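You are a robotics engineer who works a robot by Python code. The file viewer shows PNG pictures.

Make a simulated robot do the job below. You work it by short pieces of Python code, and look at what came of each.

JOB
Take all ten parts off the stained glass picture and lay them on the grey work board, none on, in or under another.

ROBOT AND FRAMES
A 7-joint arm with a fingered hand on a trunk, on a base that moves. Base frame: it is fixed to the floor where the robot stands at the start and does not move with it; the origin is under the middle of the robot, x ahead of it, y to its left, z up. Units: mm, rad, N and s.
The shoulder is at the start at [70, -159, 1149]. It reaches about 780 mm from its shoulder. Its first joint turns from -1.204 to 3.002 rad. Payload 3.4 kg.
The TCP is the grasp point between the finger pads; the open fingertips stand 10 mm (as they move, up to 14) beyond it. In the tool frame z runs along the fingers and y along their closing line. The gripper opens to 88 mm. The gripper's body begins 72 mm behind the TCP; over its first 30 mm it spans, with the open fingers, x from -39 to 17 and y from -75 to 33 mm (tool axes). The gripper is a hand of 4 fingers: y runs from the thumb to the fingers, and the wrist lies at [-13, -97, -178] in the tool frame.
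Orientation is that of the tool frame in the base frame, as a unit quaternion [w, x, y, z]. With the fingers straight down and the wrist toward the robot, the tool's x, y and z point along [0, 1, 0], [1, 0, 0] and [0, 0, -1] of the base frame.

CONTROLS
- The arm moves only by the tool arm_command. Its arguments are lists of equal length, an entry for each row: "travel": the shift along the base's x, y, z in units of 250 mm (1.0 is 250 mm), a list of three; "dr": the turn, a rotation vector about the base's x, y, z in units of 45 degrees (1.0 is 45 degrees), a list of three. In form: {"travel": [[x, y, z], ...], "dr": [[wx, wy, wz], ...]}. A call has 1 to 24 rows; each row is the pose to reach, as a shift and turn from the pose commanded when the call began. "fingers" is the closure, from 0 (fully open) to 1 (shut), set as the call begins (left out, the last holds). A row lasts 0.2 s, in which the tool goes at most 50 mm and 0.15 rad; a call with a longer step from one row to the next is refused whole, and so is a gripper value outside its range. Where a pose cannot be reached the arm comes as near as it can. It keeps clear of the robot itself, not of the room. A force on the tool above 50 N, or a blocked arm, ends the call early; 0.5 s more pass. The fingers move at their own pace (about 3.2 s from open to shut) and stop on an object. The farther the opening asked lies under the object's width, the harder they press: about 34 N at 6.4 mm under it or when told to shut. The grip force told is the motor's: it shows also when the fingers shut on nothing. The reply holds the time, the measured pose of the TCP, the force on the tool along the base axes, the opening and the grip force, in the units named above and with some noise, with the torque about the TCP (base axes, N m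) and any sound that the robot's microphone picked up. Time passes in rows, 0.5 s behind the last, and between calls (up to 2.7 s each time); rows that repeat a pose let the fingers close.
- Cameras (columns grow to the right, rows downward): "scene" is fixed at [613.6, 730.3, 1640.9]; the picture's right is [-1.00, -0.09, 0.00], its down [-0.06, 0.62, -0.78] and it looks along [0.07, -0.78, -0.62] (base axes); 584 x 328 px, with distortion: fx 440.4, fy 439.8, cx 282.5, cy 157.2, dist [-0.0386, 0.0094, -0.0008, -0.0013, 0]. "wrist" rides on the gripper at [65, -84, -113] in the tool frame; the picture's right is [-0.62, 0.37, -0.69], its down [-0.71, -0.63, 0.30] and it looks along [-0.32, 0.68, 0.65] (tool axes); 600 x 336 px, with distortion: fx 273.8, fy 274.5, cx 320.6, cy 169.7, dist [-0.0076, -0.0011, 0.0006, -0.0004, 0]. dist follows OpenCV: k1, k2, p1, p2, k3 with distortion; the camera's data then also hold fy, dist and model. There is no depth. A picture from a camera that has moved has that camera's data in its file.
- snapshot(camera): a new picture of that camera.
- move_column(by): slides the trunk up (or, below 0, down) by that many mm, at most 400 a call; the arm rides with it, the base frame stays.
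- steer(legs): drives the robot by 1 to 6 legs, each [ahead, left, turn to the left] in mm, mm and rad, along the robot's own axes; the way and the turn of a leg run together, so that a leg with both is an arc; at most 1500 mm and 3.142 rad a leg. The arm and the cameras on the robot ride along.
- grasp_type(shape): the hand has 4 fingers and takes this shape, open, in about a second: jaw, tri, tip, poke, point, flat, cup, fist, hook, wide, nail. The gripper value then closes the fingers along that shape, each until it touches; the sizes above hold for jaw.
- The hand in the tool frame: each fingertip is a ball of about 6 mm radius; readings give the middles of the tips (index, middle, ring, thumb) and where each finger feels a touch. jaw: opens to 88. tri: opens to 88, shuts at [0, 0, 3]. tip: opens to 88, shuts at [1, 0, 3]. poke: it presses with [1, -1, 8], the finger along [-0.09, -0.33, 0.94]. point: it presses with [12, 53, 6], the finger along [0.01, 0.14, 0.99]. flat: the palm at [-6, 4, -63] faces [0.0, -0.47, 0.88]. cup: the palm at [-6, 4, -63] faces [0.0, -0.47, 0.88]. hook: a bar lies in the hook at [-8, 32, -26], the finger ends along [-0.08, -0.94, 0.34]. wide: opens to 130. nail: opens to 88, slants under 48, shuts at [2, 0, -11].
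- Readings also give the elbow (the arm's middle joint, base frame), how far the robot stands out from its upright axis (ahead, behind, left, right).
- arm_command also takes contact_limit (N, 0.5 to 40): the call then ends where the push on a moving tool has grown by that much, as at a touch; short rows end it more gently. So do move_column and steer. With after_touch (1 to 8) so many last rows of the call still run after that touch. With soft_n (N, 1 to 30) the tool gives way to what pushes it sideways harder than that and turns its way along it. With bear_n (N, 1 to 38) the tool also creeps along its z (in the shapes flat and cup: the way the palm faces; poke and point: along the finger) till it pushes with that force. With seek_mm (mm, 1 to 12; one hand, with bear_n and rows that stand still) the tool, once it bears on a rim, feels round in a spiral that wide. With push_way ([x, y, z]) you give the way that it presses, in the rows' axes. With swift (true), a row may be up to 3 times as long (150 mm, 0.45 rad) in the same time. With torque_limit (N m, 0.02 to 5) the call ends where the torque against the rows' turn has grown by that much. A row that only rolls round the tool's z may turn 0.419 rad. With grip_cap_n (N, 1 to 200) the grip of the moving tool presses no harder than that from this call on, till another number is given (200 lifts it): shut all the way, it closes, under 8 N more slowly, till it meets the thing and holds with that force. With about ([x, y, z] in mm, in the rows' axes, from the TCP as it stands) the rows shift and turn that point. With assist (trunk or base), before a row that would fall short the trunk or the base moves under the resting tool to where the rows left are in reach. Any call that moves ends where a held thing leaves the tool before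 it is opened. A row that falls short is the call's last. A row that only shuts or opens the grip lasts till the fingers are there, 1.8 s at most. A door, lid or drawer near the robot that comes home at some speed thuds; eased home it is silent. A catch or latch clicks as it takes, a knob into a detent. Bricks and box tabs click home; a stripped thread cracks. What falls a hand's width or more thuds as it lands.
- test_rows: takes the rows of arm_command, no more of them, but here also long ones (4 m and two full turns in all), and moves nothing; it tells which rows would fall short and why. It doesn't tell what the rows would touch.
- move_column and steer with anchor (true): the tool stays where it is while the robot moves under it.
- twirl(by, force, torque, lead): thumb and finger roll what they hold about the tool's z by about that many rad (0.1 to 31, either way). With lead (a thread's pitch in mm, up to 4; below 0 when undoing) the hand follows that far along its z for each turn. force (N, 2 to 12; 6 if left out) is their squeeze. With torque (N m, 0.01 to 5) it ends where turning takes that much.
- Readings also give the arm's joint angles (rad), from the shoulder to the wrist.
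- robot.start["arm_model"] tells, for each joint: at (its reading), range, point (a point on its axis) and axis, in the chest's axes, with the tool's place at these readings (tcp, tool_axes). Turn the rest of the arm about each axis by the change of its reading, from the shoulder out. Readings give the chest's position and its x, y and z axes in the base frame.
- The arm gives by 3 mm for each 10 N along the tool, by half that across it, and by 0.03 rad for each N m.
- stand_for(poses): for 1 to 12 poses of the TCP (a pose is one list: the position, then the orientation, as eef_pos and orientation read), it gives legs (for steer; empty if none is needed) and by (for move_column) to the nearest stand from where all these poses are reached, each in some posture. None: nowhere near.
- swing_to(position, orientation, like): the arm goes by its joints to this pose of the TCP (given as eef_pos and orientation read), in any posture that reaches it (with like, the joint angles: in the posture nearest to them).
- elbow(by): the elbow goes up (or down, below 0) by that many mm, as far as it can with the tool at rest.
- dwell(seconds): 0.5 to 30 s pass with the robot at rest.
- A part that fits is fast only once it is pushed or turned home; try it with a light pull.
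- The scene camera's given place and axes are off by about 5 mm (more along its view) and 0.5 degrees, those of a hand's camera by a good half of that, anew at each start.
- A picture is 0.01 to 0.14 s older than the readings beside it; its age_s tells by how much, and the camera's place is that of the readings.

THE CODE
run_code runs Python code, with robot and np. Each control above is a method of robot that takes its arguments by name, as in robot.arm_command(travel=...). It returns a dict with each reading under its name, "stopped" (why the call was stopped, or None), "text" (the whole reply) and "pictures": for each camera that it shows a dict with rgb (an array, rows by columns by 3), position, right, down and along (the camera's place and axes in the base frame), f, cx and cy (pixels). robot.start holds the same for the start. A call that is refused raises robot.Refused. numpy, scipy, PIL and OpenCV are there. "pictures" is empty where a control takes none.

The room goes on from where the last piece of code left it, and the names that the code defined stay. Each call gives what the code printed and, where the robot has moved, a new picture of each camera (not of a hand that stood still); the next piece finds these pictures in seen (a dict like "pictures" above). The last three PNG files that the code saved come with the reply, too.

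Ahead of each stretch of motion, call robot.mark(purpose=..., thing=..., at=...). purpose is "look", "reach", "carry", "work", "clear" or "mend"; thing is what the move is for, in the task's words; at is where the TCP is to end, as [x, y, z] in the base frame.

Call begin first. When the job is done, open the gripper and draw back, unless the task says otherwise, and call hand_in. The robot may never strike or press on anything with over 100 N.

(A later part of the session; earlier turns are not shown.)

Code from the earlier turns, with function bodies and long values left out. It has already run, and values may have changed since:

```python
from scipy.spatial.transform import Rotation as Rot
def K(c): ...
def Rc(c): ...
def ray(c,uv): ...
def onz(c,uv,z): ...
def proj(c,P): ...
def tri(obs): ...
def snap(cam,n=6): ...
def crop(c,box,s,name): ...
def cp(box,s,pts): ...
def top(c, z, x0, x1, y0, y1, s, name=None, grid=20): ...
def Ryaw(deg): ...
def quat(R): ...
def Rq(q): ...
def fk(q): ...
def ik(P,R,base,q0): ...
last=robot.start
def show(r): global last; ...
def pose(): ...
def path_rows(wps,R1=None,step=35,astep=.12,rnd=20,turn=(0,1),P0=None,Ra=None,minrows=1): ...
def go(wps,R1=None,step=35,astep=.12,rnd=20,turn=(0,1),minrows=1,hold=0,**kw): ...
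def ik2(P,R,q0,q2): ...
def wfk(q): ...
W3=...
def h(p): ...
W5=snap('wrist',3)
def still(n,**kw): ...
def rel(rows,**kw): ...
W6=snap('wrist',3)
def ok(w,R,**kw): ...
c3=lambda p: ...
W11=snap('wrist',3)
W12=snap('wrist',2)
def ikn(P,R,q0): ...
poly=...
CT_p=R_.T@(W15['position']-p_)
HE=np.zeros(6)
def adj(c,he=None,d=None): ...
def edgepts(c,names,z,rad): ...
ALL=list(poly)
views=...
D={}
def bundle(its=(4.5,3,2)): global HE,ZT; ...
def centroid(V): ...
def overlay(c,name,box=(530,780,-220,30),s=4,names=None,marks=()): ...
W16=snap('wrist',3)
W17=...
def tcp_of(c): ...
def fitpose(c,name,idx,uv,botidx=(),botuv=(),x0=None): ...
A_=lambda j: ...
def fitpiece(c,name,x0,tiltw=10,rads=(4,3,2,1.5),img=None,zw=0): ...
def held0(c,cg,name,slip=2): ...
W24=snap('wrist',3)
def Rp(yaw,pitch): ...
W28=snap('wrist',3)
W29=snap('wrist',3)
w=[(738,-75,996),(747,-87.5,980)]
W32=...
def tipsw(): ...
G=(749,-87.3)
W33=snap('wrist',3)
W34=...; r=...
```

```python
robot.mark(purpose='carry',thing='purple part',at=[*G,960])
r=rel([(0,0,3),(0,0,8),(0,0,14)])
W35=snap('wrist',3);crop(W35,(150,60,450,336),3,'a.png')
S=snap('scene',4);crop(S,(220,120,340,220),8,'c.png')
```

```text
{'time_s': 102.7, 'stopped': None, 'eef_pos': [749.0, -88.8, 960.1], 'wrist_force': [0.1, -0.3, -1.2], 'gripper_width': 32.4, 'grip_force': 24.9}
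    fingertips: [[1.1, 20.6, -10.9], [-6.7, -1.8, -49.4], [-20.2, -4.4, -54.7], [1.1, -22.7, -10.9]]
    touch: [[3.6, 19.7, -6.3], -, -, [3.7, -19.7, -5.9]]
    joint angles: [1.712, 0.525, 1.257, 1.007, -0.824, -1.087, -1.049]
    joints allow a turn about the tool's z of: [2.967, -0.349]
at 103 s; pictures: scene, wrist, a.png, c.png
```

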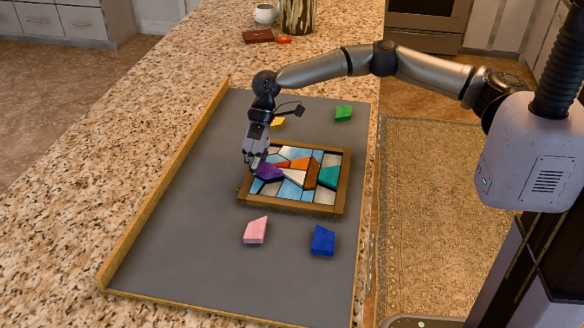

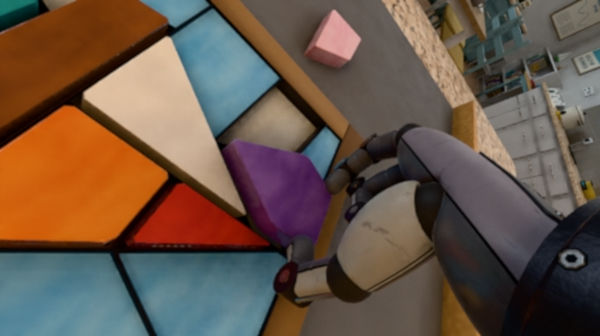

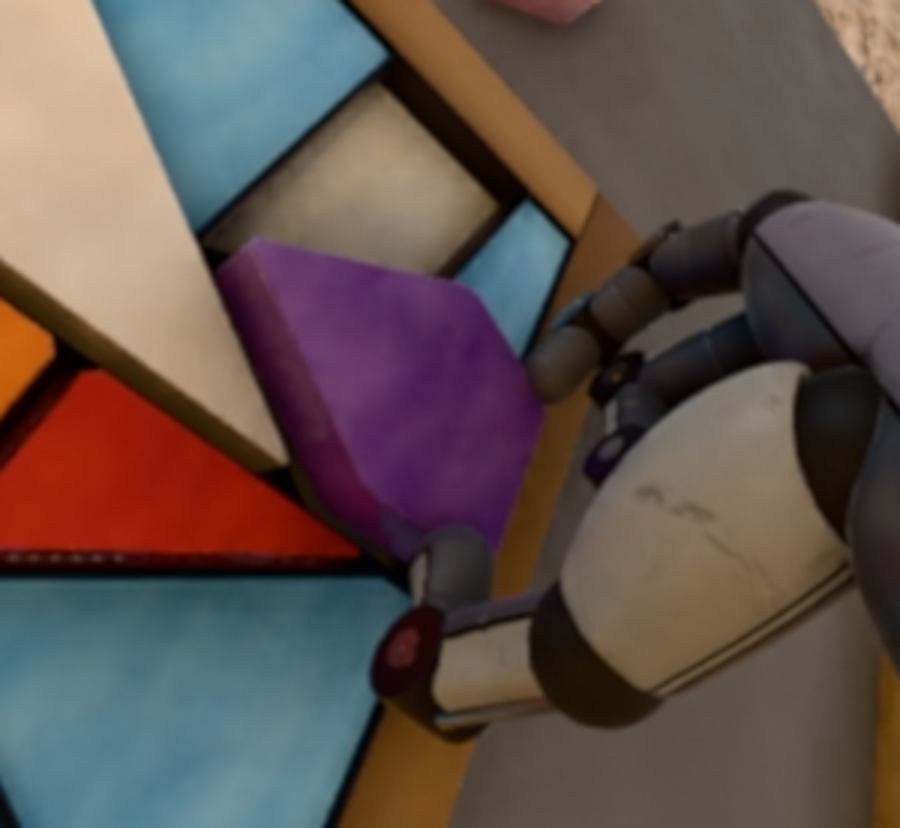

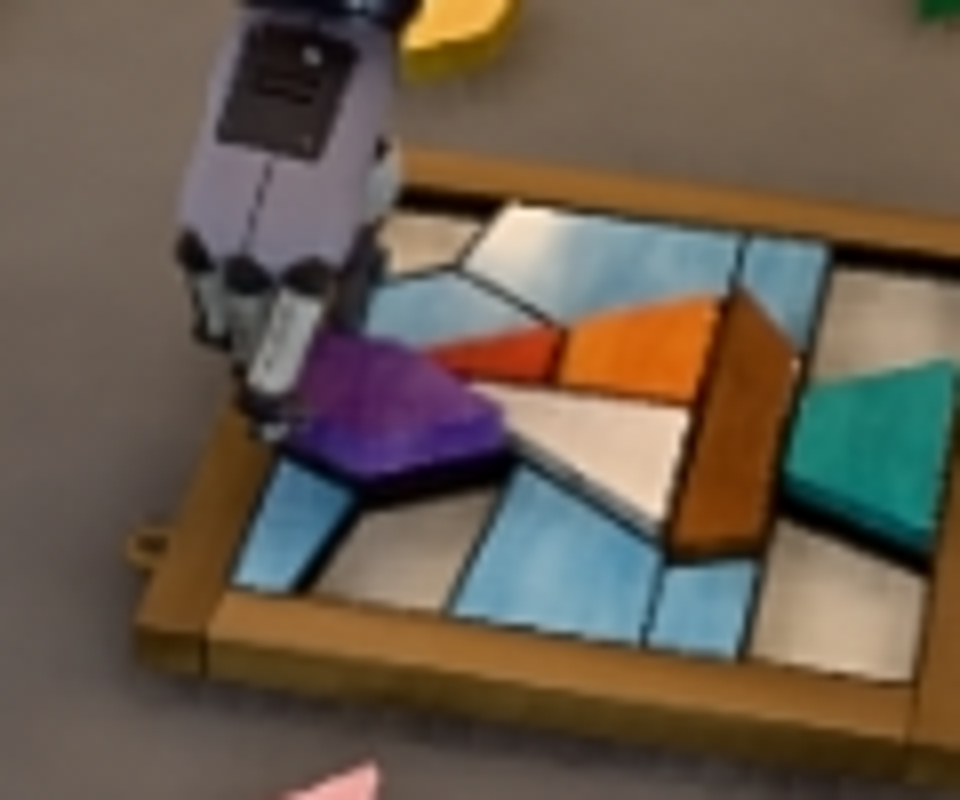

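```python
T=(687,100)
w=[(749,-88.8,976),(*T,974),(*T,950)]
if ok(w+[(*T,935)],Rp(76,3),rnd=14):
    robot.mark(purpose='carry',thing='purple part',at=[*T,941])
    r=go(w,Rp(76,3),rnd=14,step=30)
    if not r['stopped']:
        W36=snap('wrist',2);crop(W36,(150,60,450,336),3,'b.png')
        r=go([(*T,930)],Rp(76,3),step=4,contact_limit=4)
    W37=snap('wrist',3)
    crop(W37,(150,60,450,336),3,'a.png')
    S1=snap('scene',6);crop(S1,(230,170,350,280),8,'c.png')
```

```text
{'time_s': 105.3, 'stopped': None, 'eef_pos': [686.3, 101.0, 951.4], 'wrist_force': [-0.1, 0.2, -0.5], 'gripper_width': 32.4, 'grip_force': 24.9}
    fingertips: [[1.1, 20.6, -10.9], [-6.7, -1.8, -49.4], [-20.2, -4.4, -54.7], [-0.2, -24.1, -11.0]]
    touch: [[2.6, 19.7, -5.7], -, -, [3.9, -20.3, -5.8]]
    joint angles: [1.799, 0.236, 1.15, 1.258, -0.916, -0.766, -0.565]
    joints allow a turn about the tool's z of: [1.047, -0.698]
{'time_s': 107.0, 'stopped': "stopped in row 6: the force on the tool changed by as much as was asked; the commanded pose now lies on the row's line, as far along as the tool got", 'eef_pos': [686.3, 100.7, 939.5], 'wrist_force': [1.2, 1.0, 1.0], 'gripper_width': 31.3, 'grip_force': 25.2}
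    fingertips: [[2.6, 23.7, -9.7], [-6.7, -1.8, -49.4], [-20.2, -4.4, -54.7], [0.3, -23.7, -11.2]]
    touch: [[5.3, 20.4, -5.3], -, -, [4.9, -18.6, -4.8]]
    joint angles: [1.785, 0.227, 1.134, 1.25, -0.916, -0.752, -0.572]
    joints allow a turn about the tool's z of: [0.873, -0.698]
    stopped in row 6: the force on the tool changed by as much as was asked; the commanded pose now lies on the row's line, as far along as the tool got
at 107 s; pictures: scene, wrist, b.png, a.png, c.png
```

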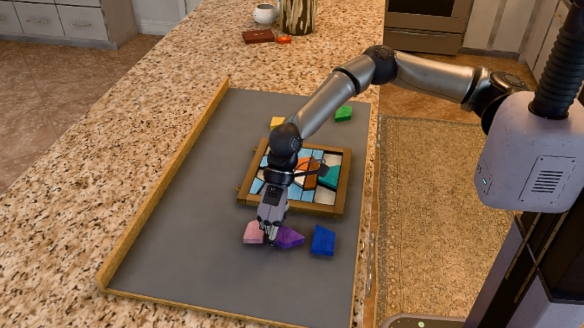

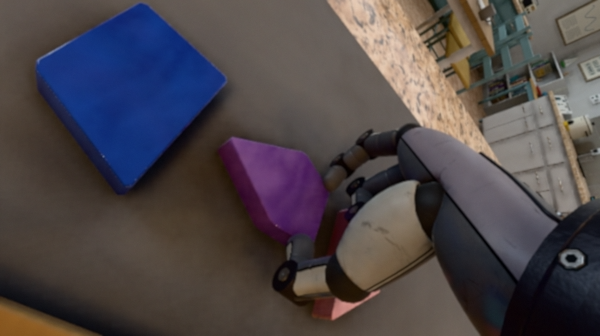

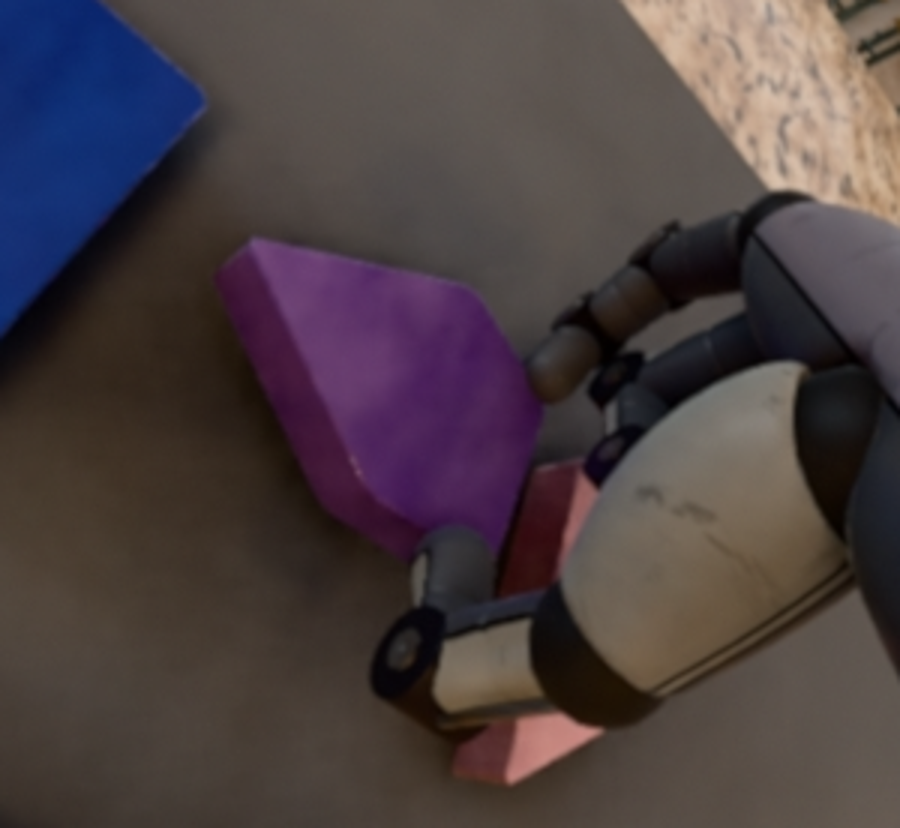

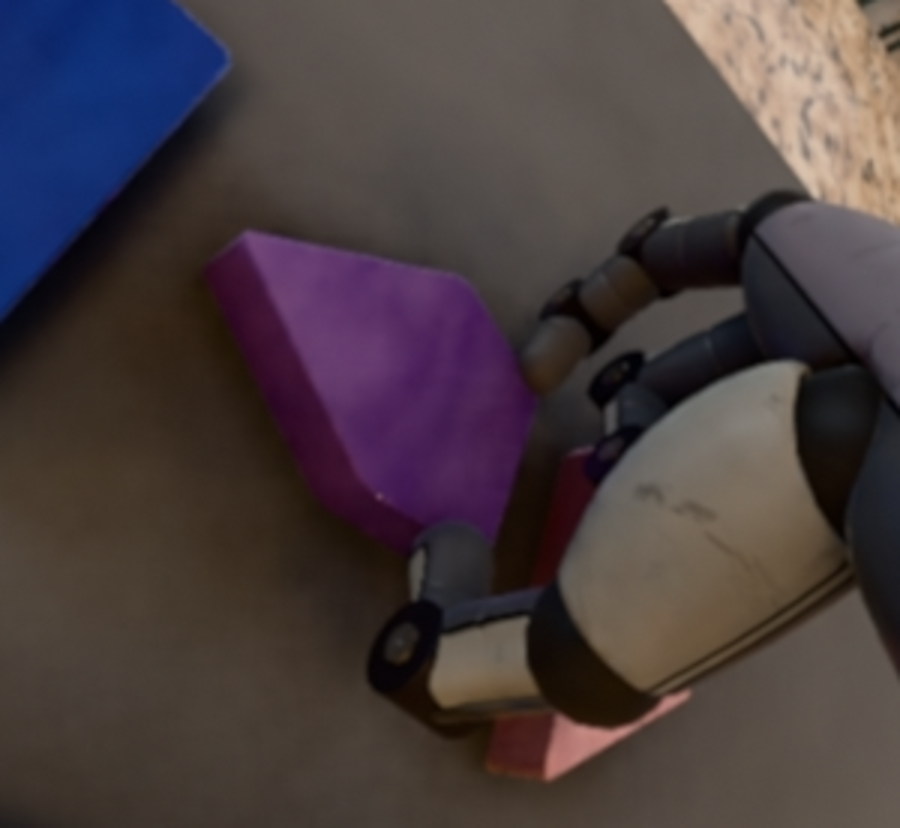

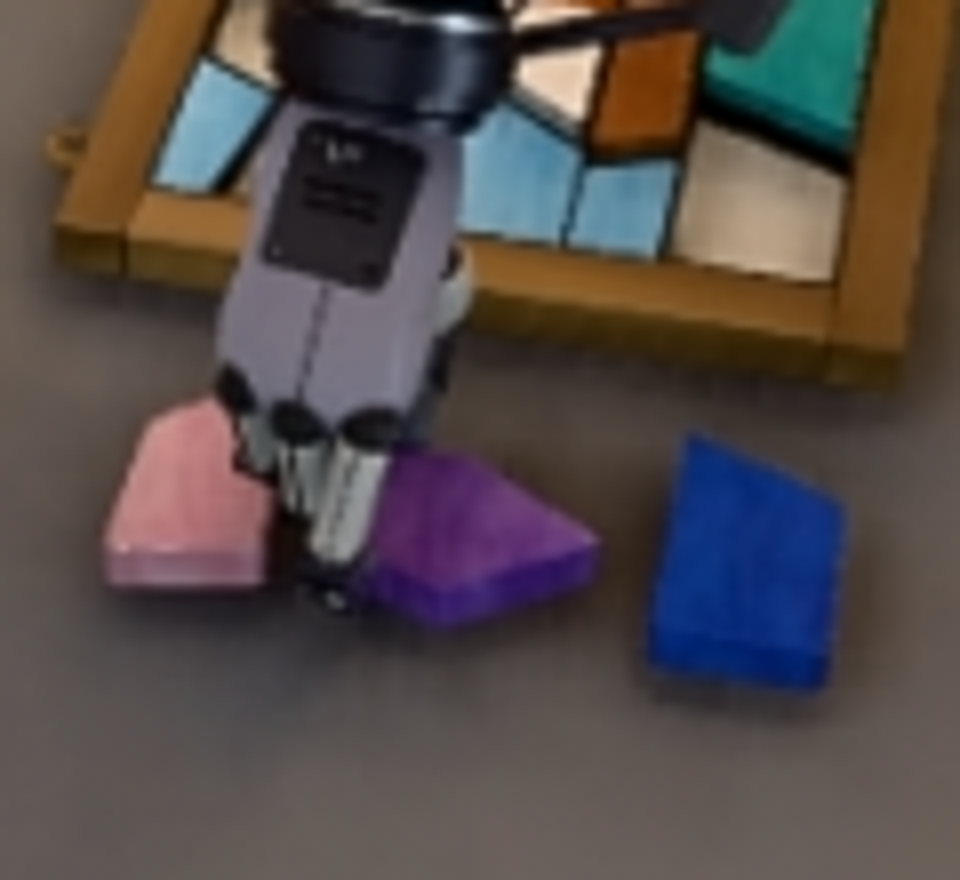

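```python
G=(726,-111)
w=[(686.3,100.7,985),(*G,985),(*G,962)]
if ok(w+[(*G,944)],Rp(98,0),rnd=25,turn=(.15,.85)):
    robot.mark(purpose='clear',thing='purple part',at=[686,101,965])
    still(1,fingers=0.49)
    go([(686.3,100.7,965)],Rp(76,3))
    robot.mark(purpose='reach',thing='red part',at=[*G,946.5])
    go(w,Rp(98,0),rnd=25,turn=(.05,.85),fingers=0.79)
    tipsw()
    W38=snap('wrist',6)
    crop(W38,(150,60,450,336),3,'a.png')
    p,R=pose();overlay(adj(W38),'b.png',(640,800,-180,-20),6,['red','white','orange'],np.array(last['fingertips'])[[0,3]]@R.T+p)
```

```text
{'time_s': 108.4, 'stopped': None, 'eef_pos': [686.4, 100.5, 940.0], 'wrist_force': [-0.5, 0.4, 0.6], 'gripper_width': 44.8, 'grip_force': 0.2}
    mean force: [0.23, 0.09, 0.13]
    fingertips: [[1.3, 28.3, -10.1], [-7.9, -3.0, -39.6], [-21.5, -6.5, -47.4], [0.0, -28.9, -10.7]]
    joint angles: [1.785, 0.227, 1.134, 1.25, -0.916, -0.754, -0.572]
    joints allow a turn about the tool's z of: [0.873, -0.698]
{'time_s': 109.2, 'stopped': None, 'eef_pos': [687.3, 98.8, 965.1], 'wrist_force': [-0.4, 0.3, 0.0], 'gripper_width': 44.8, 'grip_force': 0.1}
    fingertips: [[1.3, 28.3, -10.1], [-7.9, -3.0, -39.6], [-21.5, -6.5, -47.4], [0.0, -28.9, -10.7]]
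    joint angles: [1.834, 0.234, 1.145, 1.258, -0.897, -0.785, -0.564]
    joints allow a turn about the tool's z of: [1.047, -0.698]
{'time_s': 111.9, 'stopped': None, 'eef_pos': [725.4, -108.6, 960.2], 'wrist_force': [0.2, 0.6, -0.5], 'gripper_width': 18.5, 'grip_force': 0.0}
    fingertips: [[2.0, 15.1, -10.8], [-6.9, -2.9, -38.8], [-21.3, -5.8, -45.7], [2.2, -16.6, -11.4]]
    joint angles: [1.669, 0.522, 1.302, 0.887, -0.716, -1.356, -1.484]
    joints allow a turn about the tool's z of: [3.84, -0.349]
tips [[721.3, -94.0, 971.1], [725.6, -125.4, 971.5]]
at 112 s; pictures: scene, wrist, a.png, b.png
```

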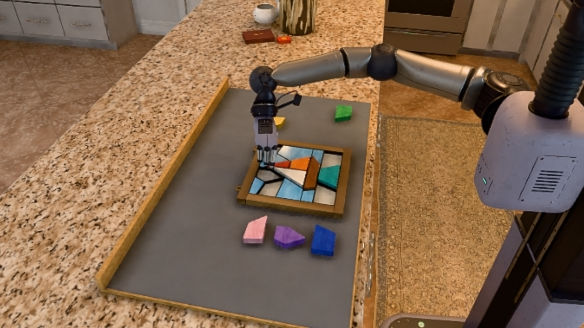

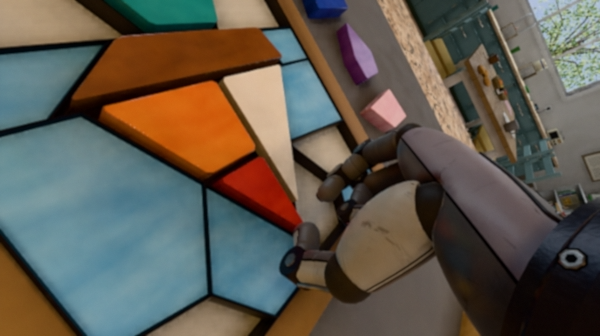

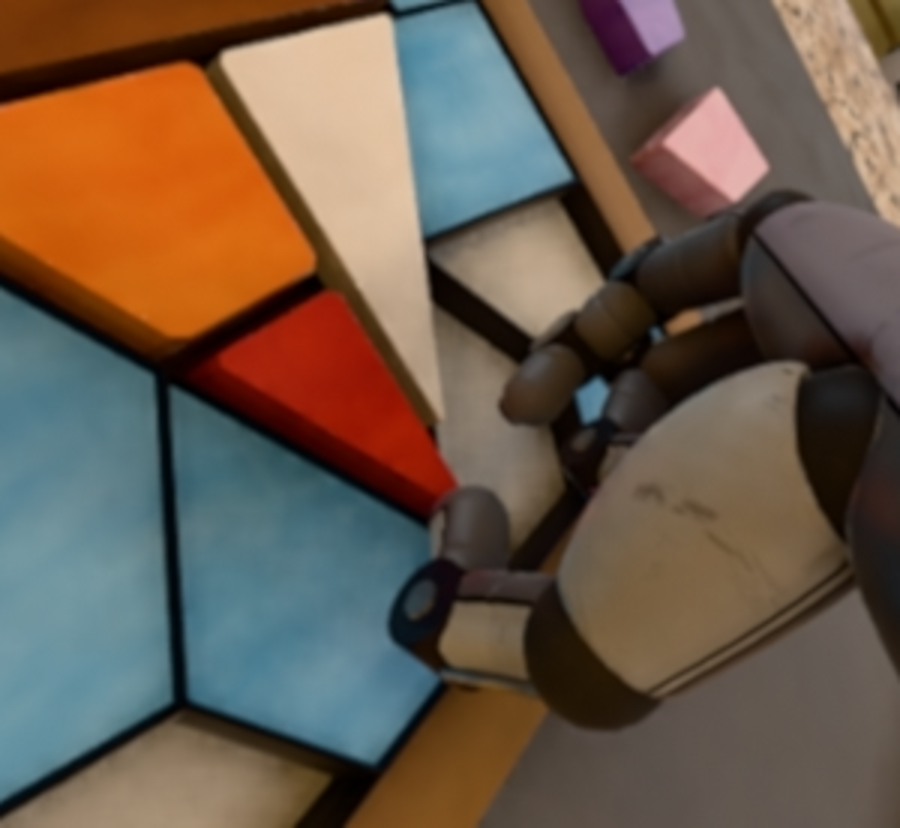

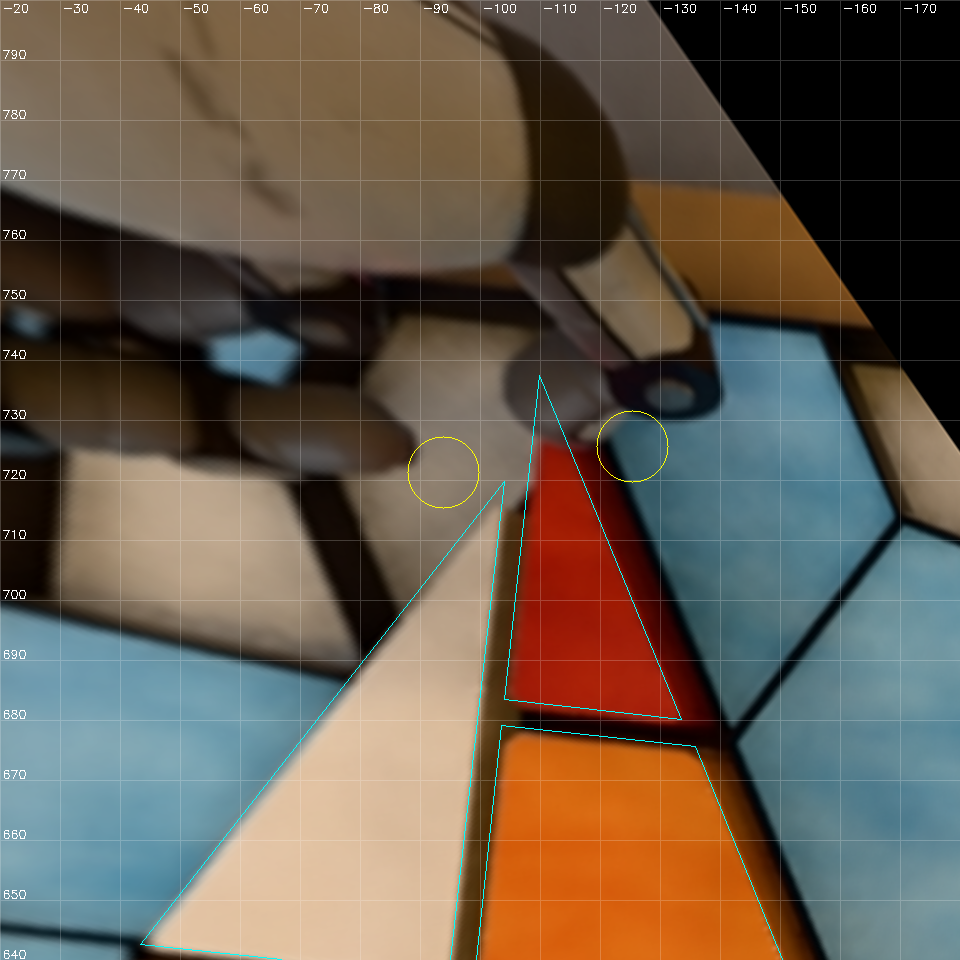

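```python
def touch_down(G,R,zmid=953,zend=941,up=2.0,lim=3.5,**kw):
    tr,dr=path_rows([(*G,zmid),(*G,zend)],R,step=4,rnd=2)
    if up:
        tr.append((np.array(tr[-1])+[0,0,up/250]).tolist());dr.append(dr[-1]);kw['after_touch']=1
    r=show(robot.arm_command(travel=tr,dr=dr,contact_limit=lim,**kw));tipsw();return r
G=(727.3,-111.2)
robot.mark(purpose='reach',thing='red part',at=[*G,946.5])
r=touch_down(G,Rp(98,0),zmid=955,up=2.5)
W39=snap('wrist',4);crop(W39,(150,60,450,336),3,'a.png')
p,R=tcp_of(W39);print(p);overlay(adj(W39),'b.png',(640,800,-180,-20),6,['red','white','orange'],np.array(last['fingertips'])[[0,3]]@R.T+p)
```

```text
{'time_s': 114.0, 'stopped': None, 'eef_pos': [726.6, -110.2, 943.6], 'wrist_force': [0.6, 0.0, -0.1], 'gripper_width': 18.5, 'grip_force': 0.1}
    fingertips: [[2.0, 15.1, -10.8], [-6.9, -2.9, -38.8], [-21.3, -5.8, -45.7], [2.2, -16.6, -11.4]]
    joint angles: [1.639, 0.504, 1.29, 0.855, -0.716, -1.342, -1.511]
    joints allow a turn about the tool's z of: [1.222, -0.349]
tips [[722.5, -95.5, 954.3], [726.7, -126.9, 955.1]]
[ 728.87381626 -113.29824406  942.47337819]
at 114 s; pictures: scene, wrist, a.png, b.png
```

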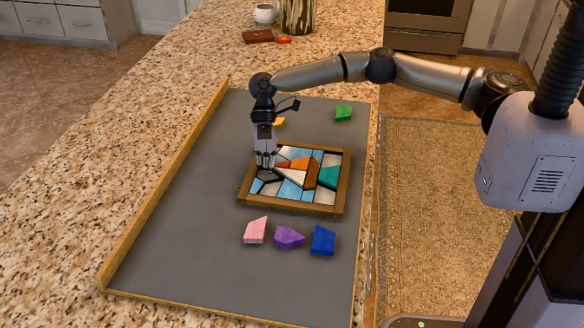

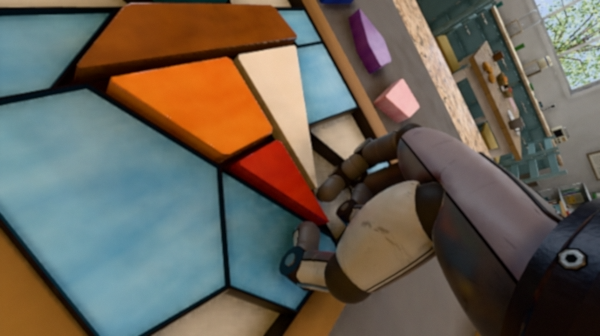

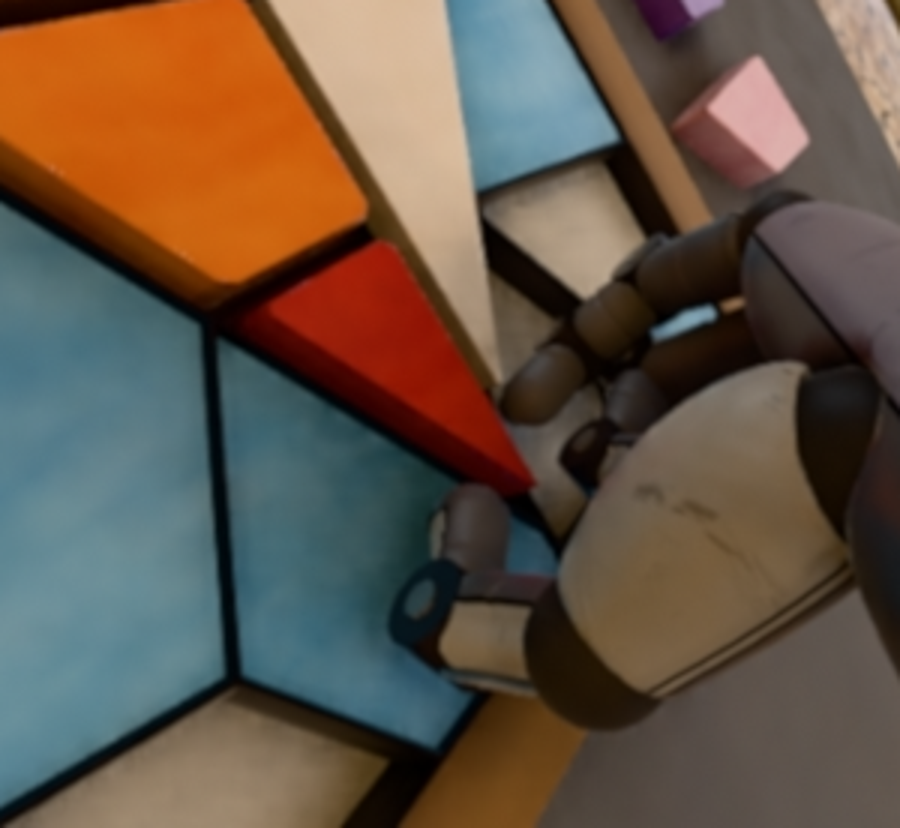

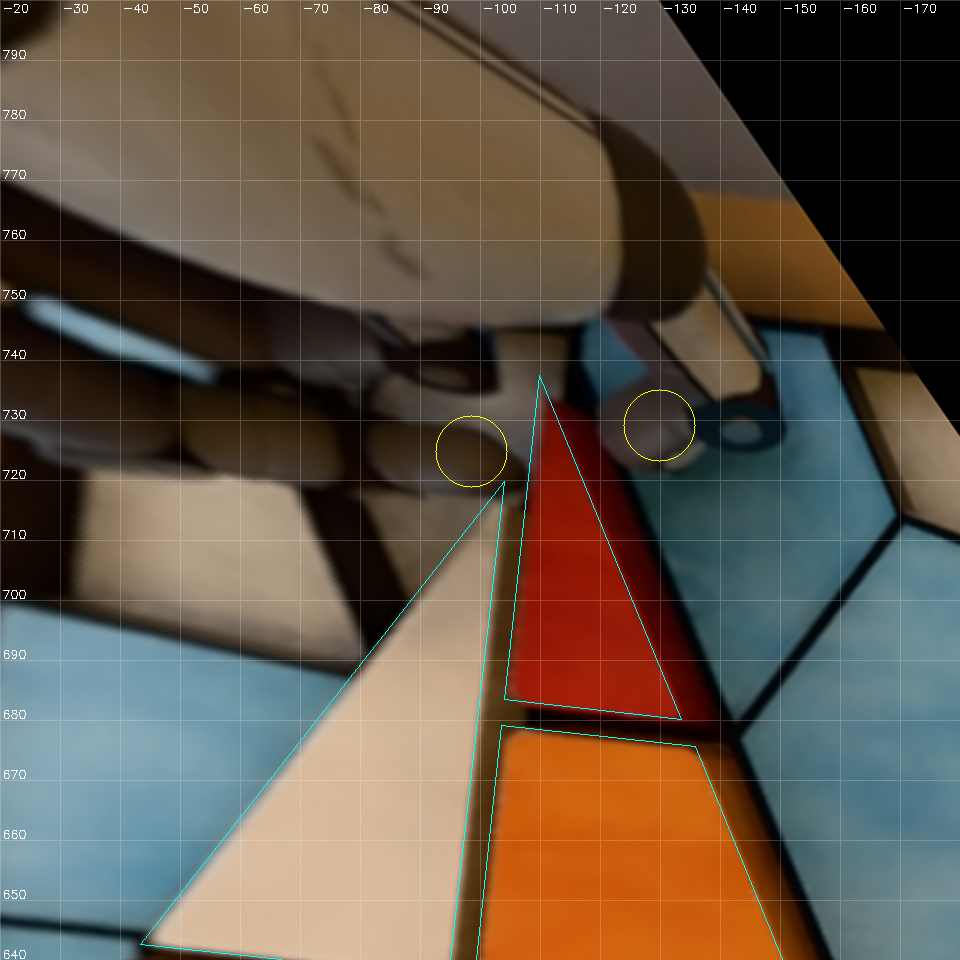

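```python
print(CT_p)
p,R=pose();print(R.T@(W39['position']-p))
s=robot.start;Rs=Rq(s['orientation']);print(Rs.T@(s['pictures']['wrist']['position']-np.array(s['eef_pos'])))
CT_p=np.array([65.2,-84,-112.8])
for c_ in (W5,W6,W11,W12,W16,W17,W24,W28,W29,W33,W34,W35,W37,W38,W39): print(tcp_of(c_)[0].round(1))
print(np.degrees(Rot.from_matrix(Rp(98,0).T@R).as_rotvec()),np.degrees(Rot.from_matrix(Rp(98,0).T@tcp_of(W39)[1]).as_rotvec()))
print(last['text'])
```

```text
[  65.3493687   -81.83332766 -113.07013971]
[  63.12121751  -84.95333872 -112.3586318 ]
[  65.95939758  -83.95939758 -112.58817624]
[ 578.4 -159.7  951.1]
[ 575.4 -159.1  946.7]
[ 729.1 -182.1  944.9]
[ 729.2 -182.4  945.6]
[718.4 -36.1 944.7]
[718.2 -36.1 944.9]
[588.8 -23.8 945. ]
[588.7 -22.4 945. ]
[588.9 -22.7 945.6]
[749.6 -87.9 945.1]
[749.4 -88.  946.9]
[749.1 -89.6 959.7]
[687.3 100.6 939.6]
[ 725.5 -109.6  960.4]
[ 728.4 -111.2  942.7]
[ 0.23651107 -0.09828084 -0.02434227] [ 0.440336    0.02522695 -0.14402387]
time_s: 114.0
eef_pos: [726.6, -110.2, 943.6]
orientation: [0.001, -0.07, 0.998, -0.002]
wrist_force: [0.6, 0.0, -0.1]
wrist_torque: [-0.01, 0.01, -0.02]
gripper_width: 18.5
grip_force: 0.1
shape: nail
fingertips: [[2.0, 15.1, -10.8], [-6.9, -2.9, -38.8], [-21.3, -5.8, -45.7], [2.2, -16.6, -11.4]]
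joint angles: [1.639, 0.504, 1.29, 0.855, -0.716, -1.342, -1.511]
elbow: [469.9, -270.3, 1161.8]
joints allow a turn about the tool's z of: [1.222, -0.349]
trunk travel left (down, up): [-773.0, 67.0]
robot x, y, heading: [140.4, -2.7, 0.002]
stands out: [656.0, 241.0, 223.0, 338.0]
chest position: [141.6, -1.3, 1150.3]
chest axes: [[1.0, 0.0, -0.0011], [0.0, 1.0, 0.0011], [0.0011, -0.0011, 1.0]]
at 114 s; pictures: none, as the robot has not moved
```

```python
rel([(-.3,-.3,3)])
r=still(5,fingers=1,grip_cap_n=20);tipsw()
W40=snap('wrist',4);crop(W40,(150,60,450,336),3,'a.png')
```

```text
{'time_s': 114.6, 'stopped': None, 'eef_pos': [727.1, -111.3, 947.0], 'wrist_force': [0.3, 0.4, -0.3], 'gripper_width': 18.5, 'grip_force': 0.0}
    fingertips: [[2.0, 15.1, -10.8], [-6.9, -2.9, -38.8], [-21.3, -5.8, -45.7], [2.2, -16.6, -11.4]]
    joint angles: [1.646, 0.511, 1.29, 0.869, -0.716, -1.342, -1.504]
    joints allow a turn about the tool's z of: [1.222, -0.349]
{'time_s': 116.9, 'stopped': None, 'eef_pos': [727.4, -111.1, 948.2], 'wrist_force': [1.5, 3.3, 1.6], 'gripper_width': 0.3, 'grip_force': 20.0}
    mean force: [0.64, 1.38, 0.32]
    fingertips: [[1.8, 5.1, -9.9], [-6.8, -2.8, -47.8], [-20.8, -5.3, -54.7], [0.8, -7.3, -12.1]]
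    touch: [[5.6, 1.8, -5.5], -, -, [4.6, -5.6, -5.8]]
    joint angles: [1.648, 0.511, 1.29, 0.866, -0.714, -1.344, -1.504]
    joints allow a turn about the tool's z of: [1.222, -0.349]
tips [[724.9, -106.3, 958.1], [727.6, -118.4, 960.3]]
at 117 s; pictures: scene, wrist, a.png
```

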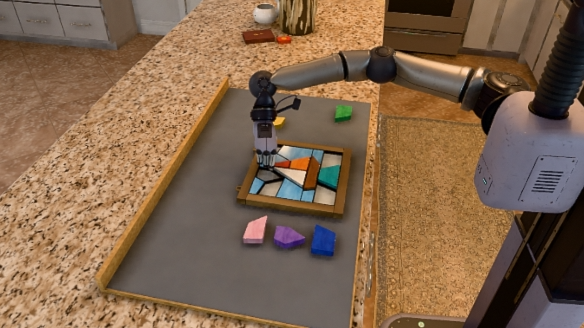

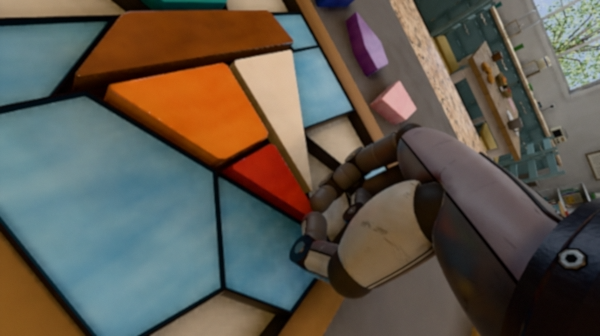

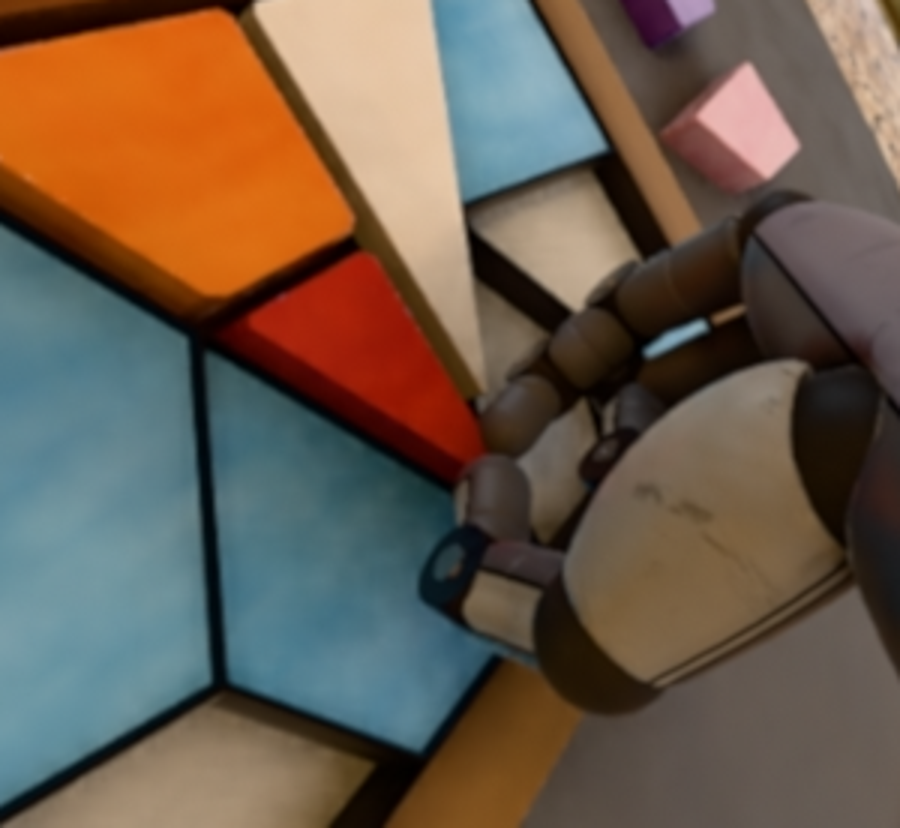

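```python
robot.mark(purpose='carry',thing='red part',at=[*G,961])
r=rel([(.3,.6,3),(.3,.7,8),(.3,.7,14)])
W41=snap('wrist',3);crop(W41,(150,60,450,336),3,'a.png')
S=snap('scene',4);crop(S,(220,120,340,220),8,'c.png')
```

```text
{'time_s': 118.1, 'stopped': None, 'eef_pos': [728.6, -110.5, 962.3], 'wrist_force': [3.3, 2.1, 1.0], 'gripper_width': 0.0, 'grip_force': 20.3}
    fingertips: [[2.6, 3.7, -9.9], [-7.3, -2.3, -49.1], [-20.6, -3.7, -53.9], [0.8, -7.3, -12.1]]
    touch: [[5.8, 0.2, -4.7], -, -, [4.5, -5.2, -5.9]]
    joint angles: [1.676, 0.51, 1.29, 0.862, -0.707, -1.365, -1.492]
    joints allow a turn about the tool's z of: [3.84, -0.349]
at 118 s; pictures: scene, wrist, a.png, c.png
```

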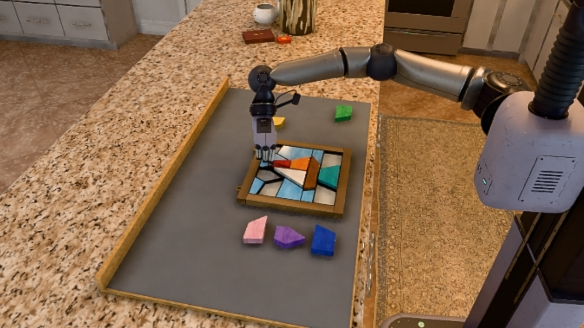

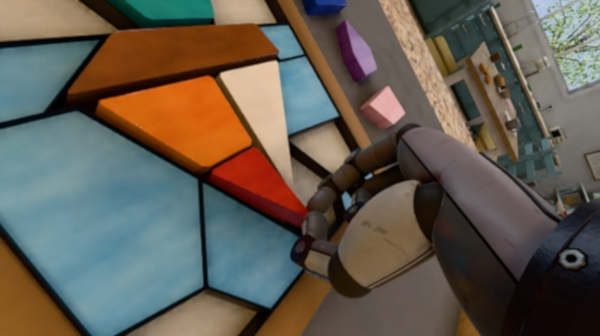

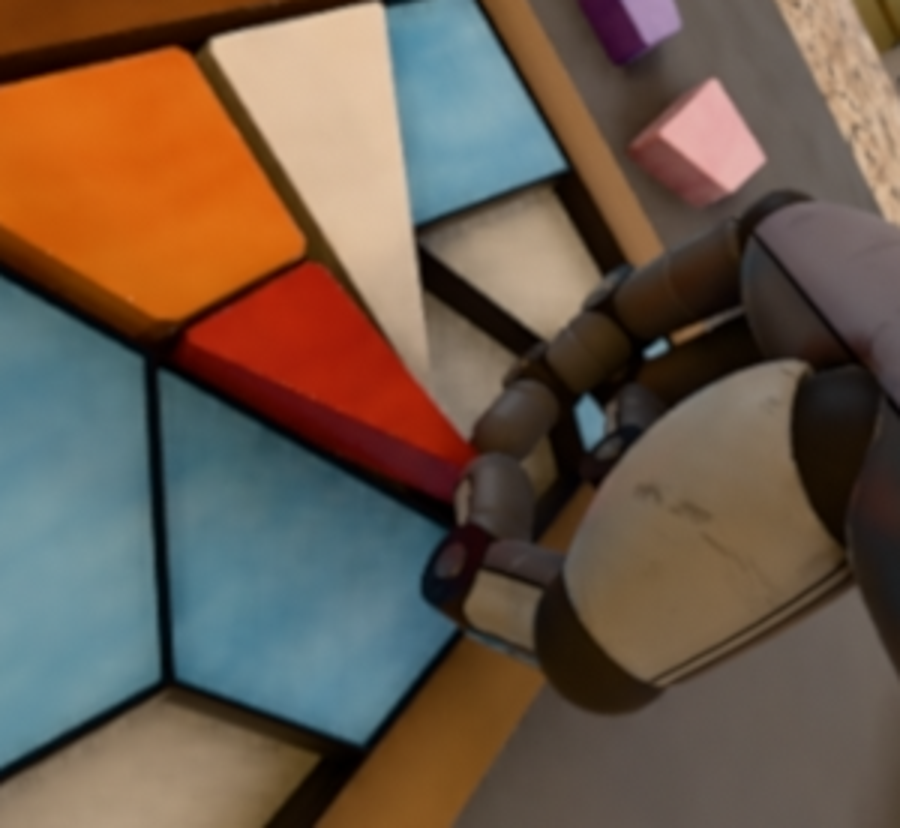

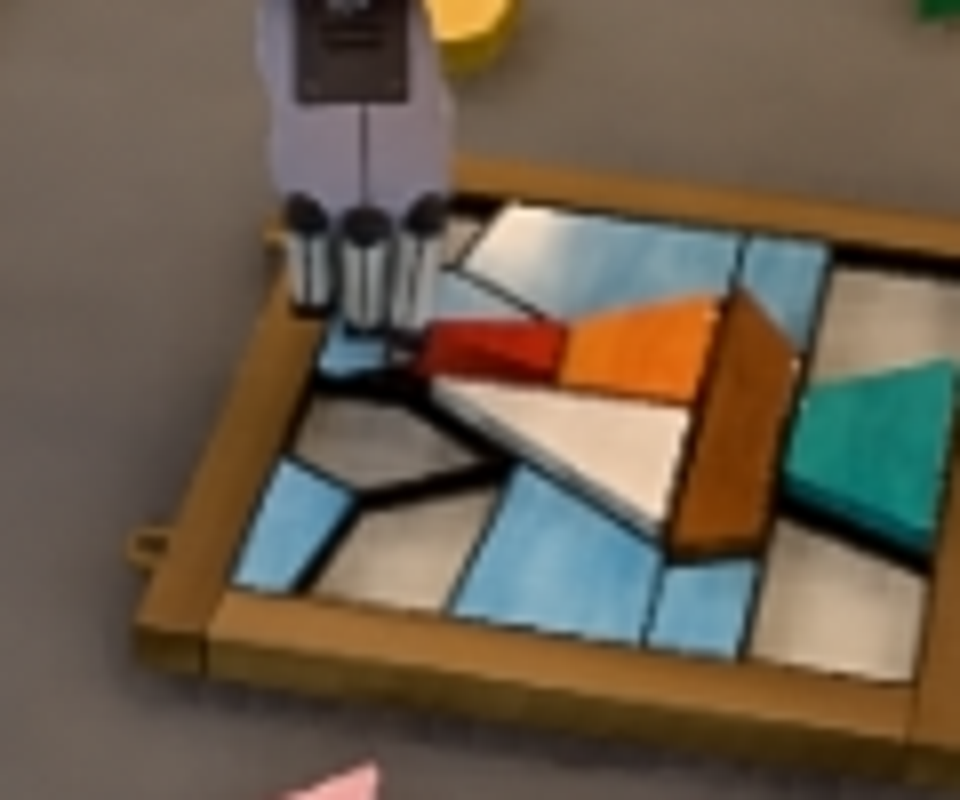

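```python
r=rel([(1.2,.4,.3),(2.2,.7,1),(2.2,.7,1),(2.2,.7,1)])
W42=snap('wrist',3);crop(W42,(150,60,450,336),3,'a.png')
```

```text
{'time_s': 119.5, 'stopped': 'stopped in row 4: the held thing left the tool; the commanded pose is now the measured one', 'eef_pos': [729.4, -110.6, 961.5], 'wrist_force': [-0.6, 0.2, -0.6], 'gripper_width': 0.0, 'grip_force': 19.8}
    mean force: [1.46, 0.71, 0.6]
    fingertips: [[4.1, 1.2, -11.6], [-6.9, -2.3, -50.3], [-20.5, -2.4, -54.7], [1.7, -5.9, -12.0]]
    joint angles: [1.67, 0.496, 1.29, 0.838, -0.705, -1.374, -1.499]
    joints allow a turn about the tool's z of: [3.665, -0.175]
    stopped in row 4: the held thing left the tool; the commanded pose is now the measured one
at 120 s; pictures: scene, wrist, a.png
```

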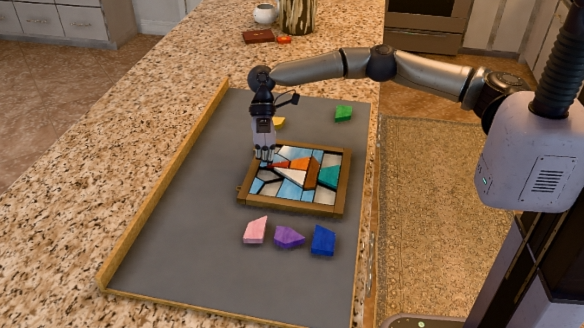

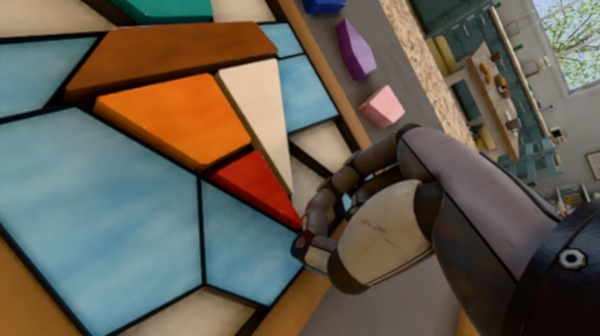

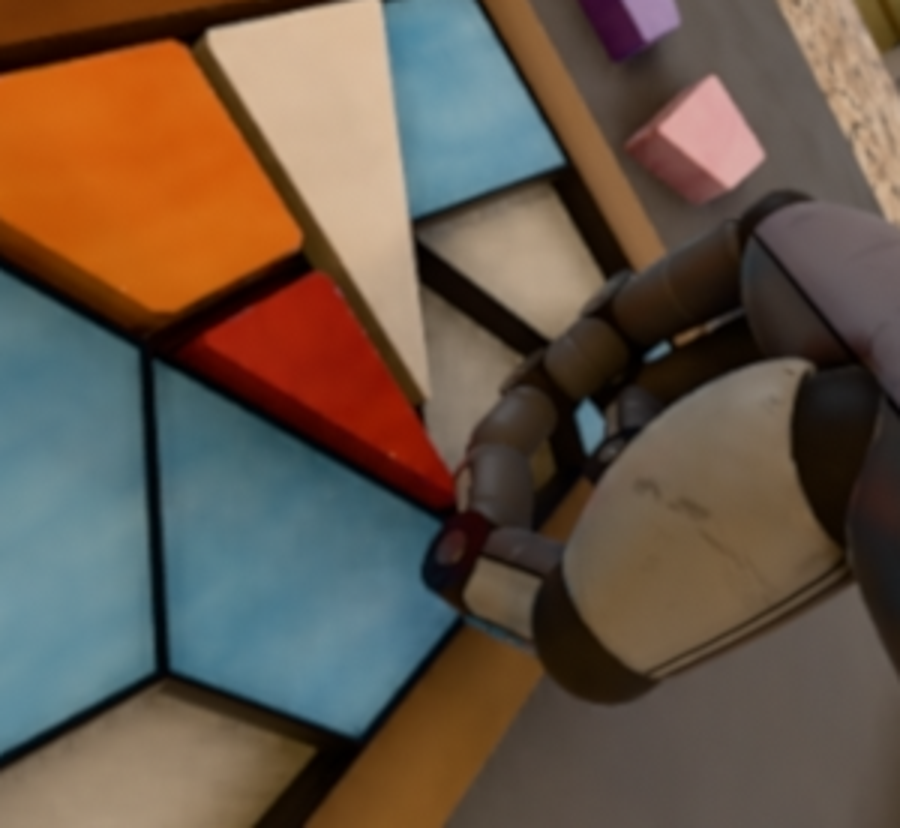

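```python
robot.mark(purpose='mend',thing='red part',at=[726.5,-111,957])
go([(726.5,-111,973)],Rp(98,0))
show(robot.grasp_type(shape='tip'))
r=go([(726.5,-111,969)],Rp(98,0),minrows=10,fingers=0.82);tipsw()
W43=snap('wrist',4);crop(W43,(150,60,450,336),3,'a.png')
p,R=pose();overlay(adj(W43),'b.png',(640,800,-180,-20),6,['red','white','orange'],np.array(last['fingertips'])[[0,3]]@R.T+p)
```

```text
{'time_s': 120.4, 'stopped': None, 'eef_pos': [725.7, -110.9, 974.1], 'wrist_force': [0.0, 0.3, -0.5], 'gripper_width': 0.0, 'grip_force': 2.9}
    fingertips: [[3.9, 2.6, -10.7], [-7.8, -2.4, -48.7], [-21.0, -3.4, -53.8], [1.3, -7.2, -11.5]]
    joint angles: [1.698, 0.517, 1.286, 0.88, -0.703, -1.375, -1.475]
    joints allow a turn about the tool's z of: [3.84, -0.349]
{'time_s': 121.3, 'stopped': None, 'eef_pos': [725.7, -111.0, 974.0], 'wrist_force': [-0.6, 0.2, 0.3], 'gripper_width': 83.2, 'grip_force': 0.0}
    fingertips: [[0.2, 48.6, 1.7], [-7.2, -3.0, -40.3], [-20.9, -5.7, -46.8], [-0.3, -49.2, 1.6]]
    joint angles: [1.698, 0.517, 1.286, 0.878, -0.703, -1.377, -1.475]
{'time_s': 125.0, 'stopped': None, 'eef_pos': [727.6, -111.6, 968.7], 'wrist_force': [-0.2, 0.2, -0.2], 'gripper_width': 17.4, 'grip_force': 0.0}
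    fingertips: [[-0.4, 13.6, 2.9], [-7.2, -3.0, -40.3], [-20.9, -5.7, -46.8], [-0.7, -15.8, 1.6]]
    joint angles: [1.684, 0.506, 1.288, 0.852, -0.693, -1.379, -1.492]
    joints allow a turn about the tool's z of: [3.84, -0.349]
tips [[726.1, -98.1, 965.9], [730.5, -127.1, 967.0]]
at 125 s; pictures: scene, wrist, a.png, b.png
```

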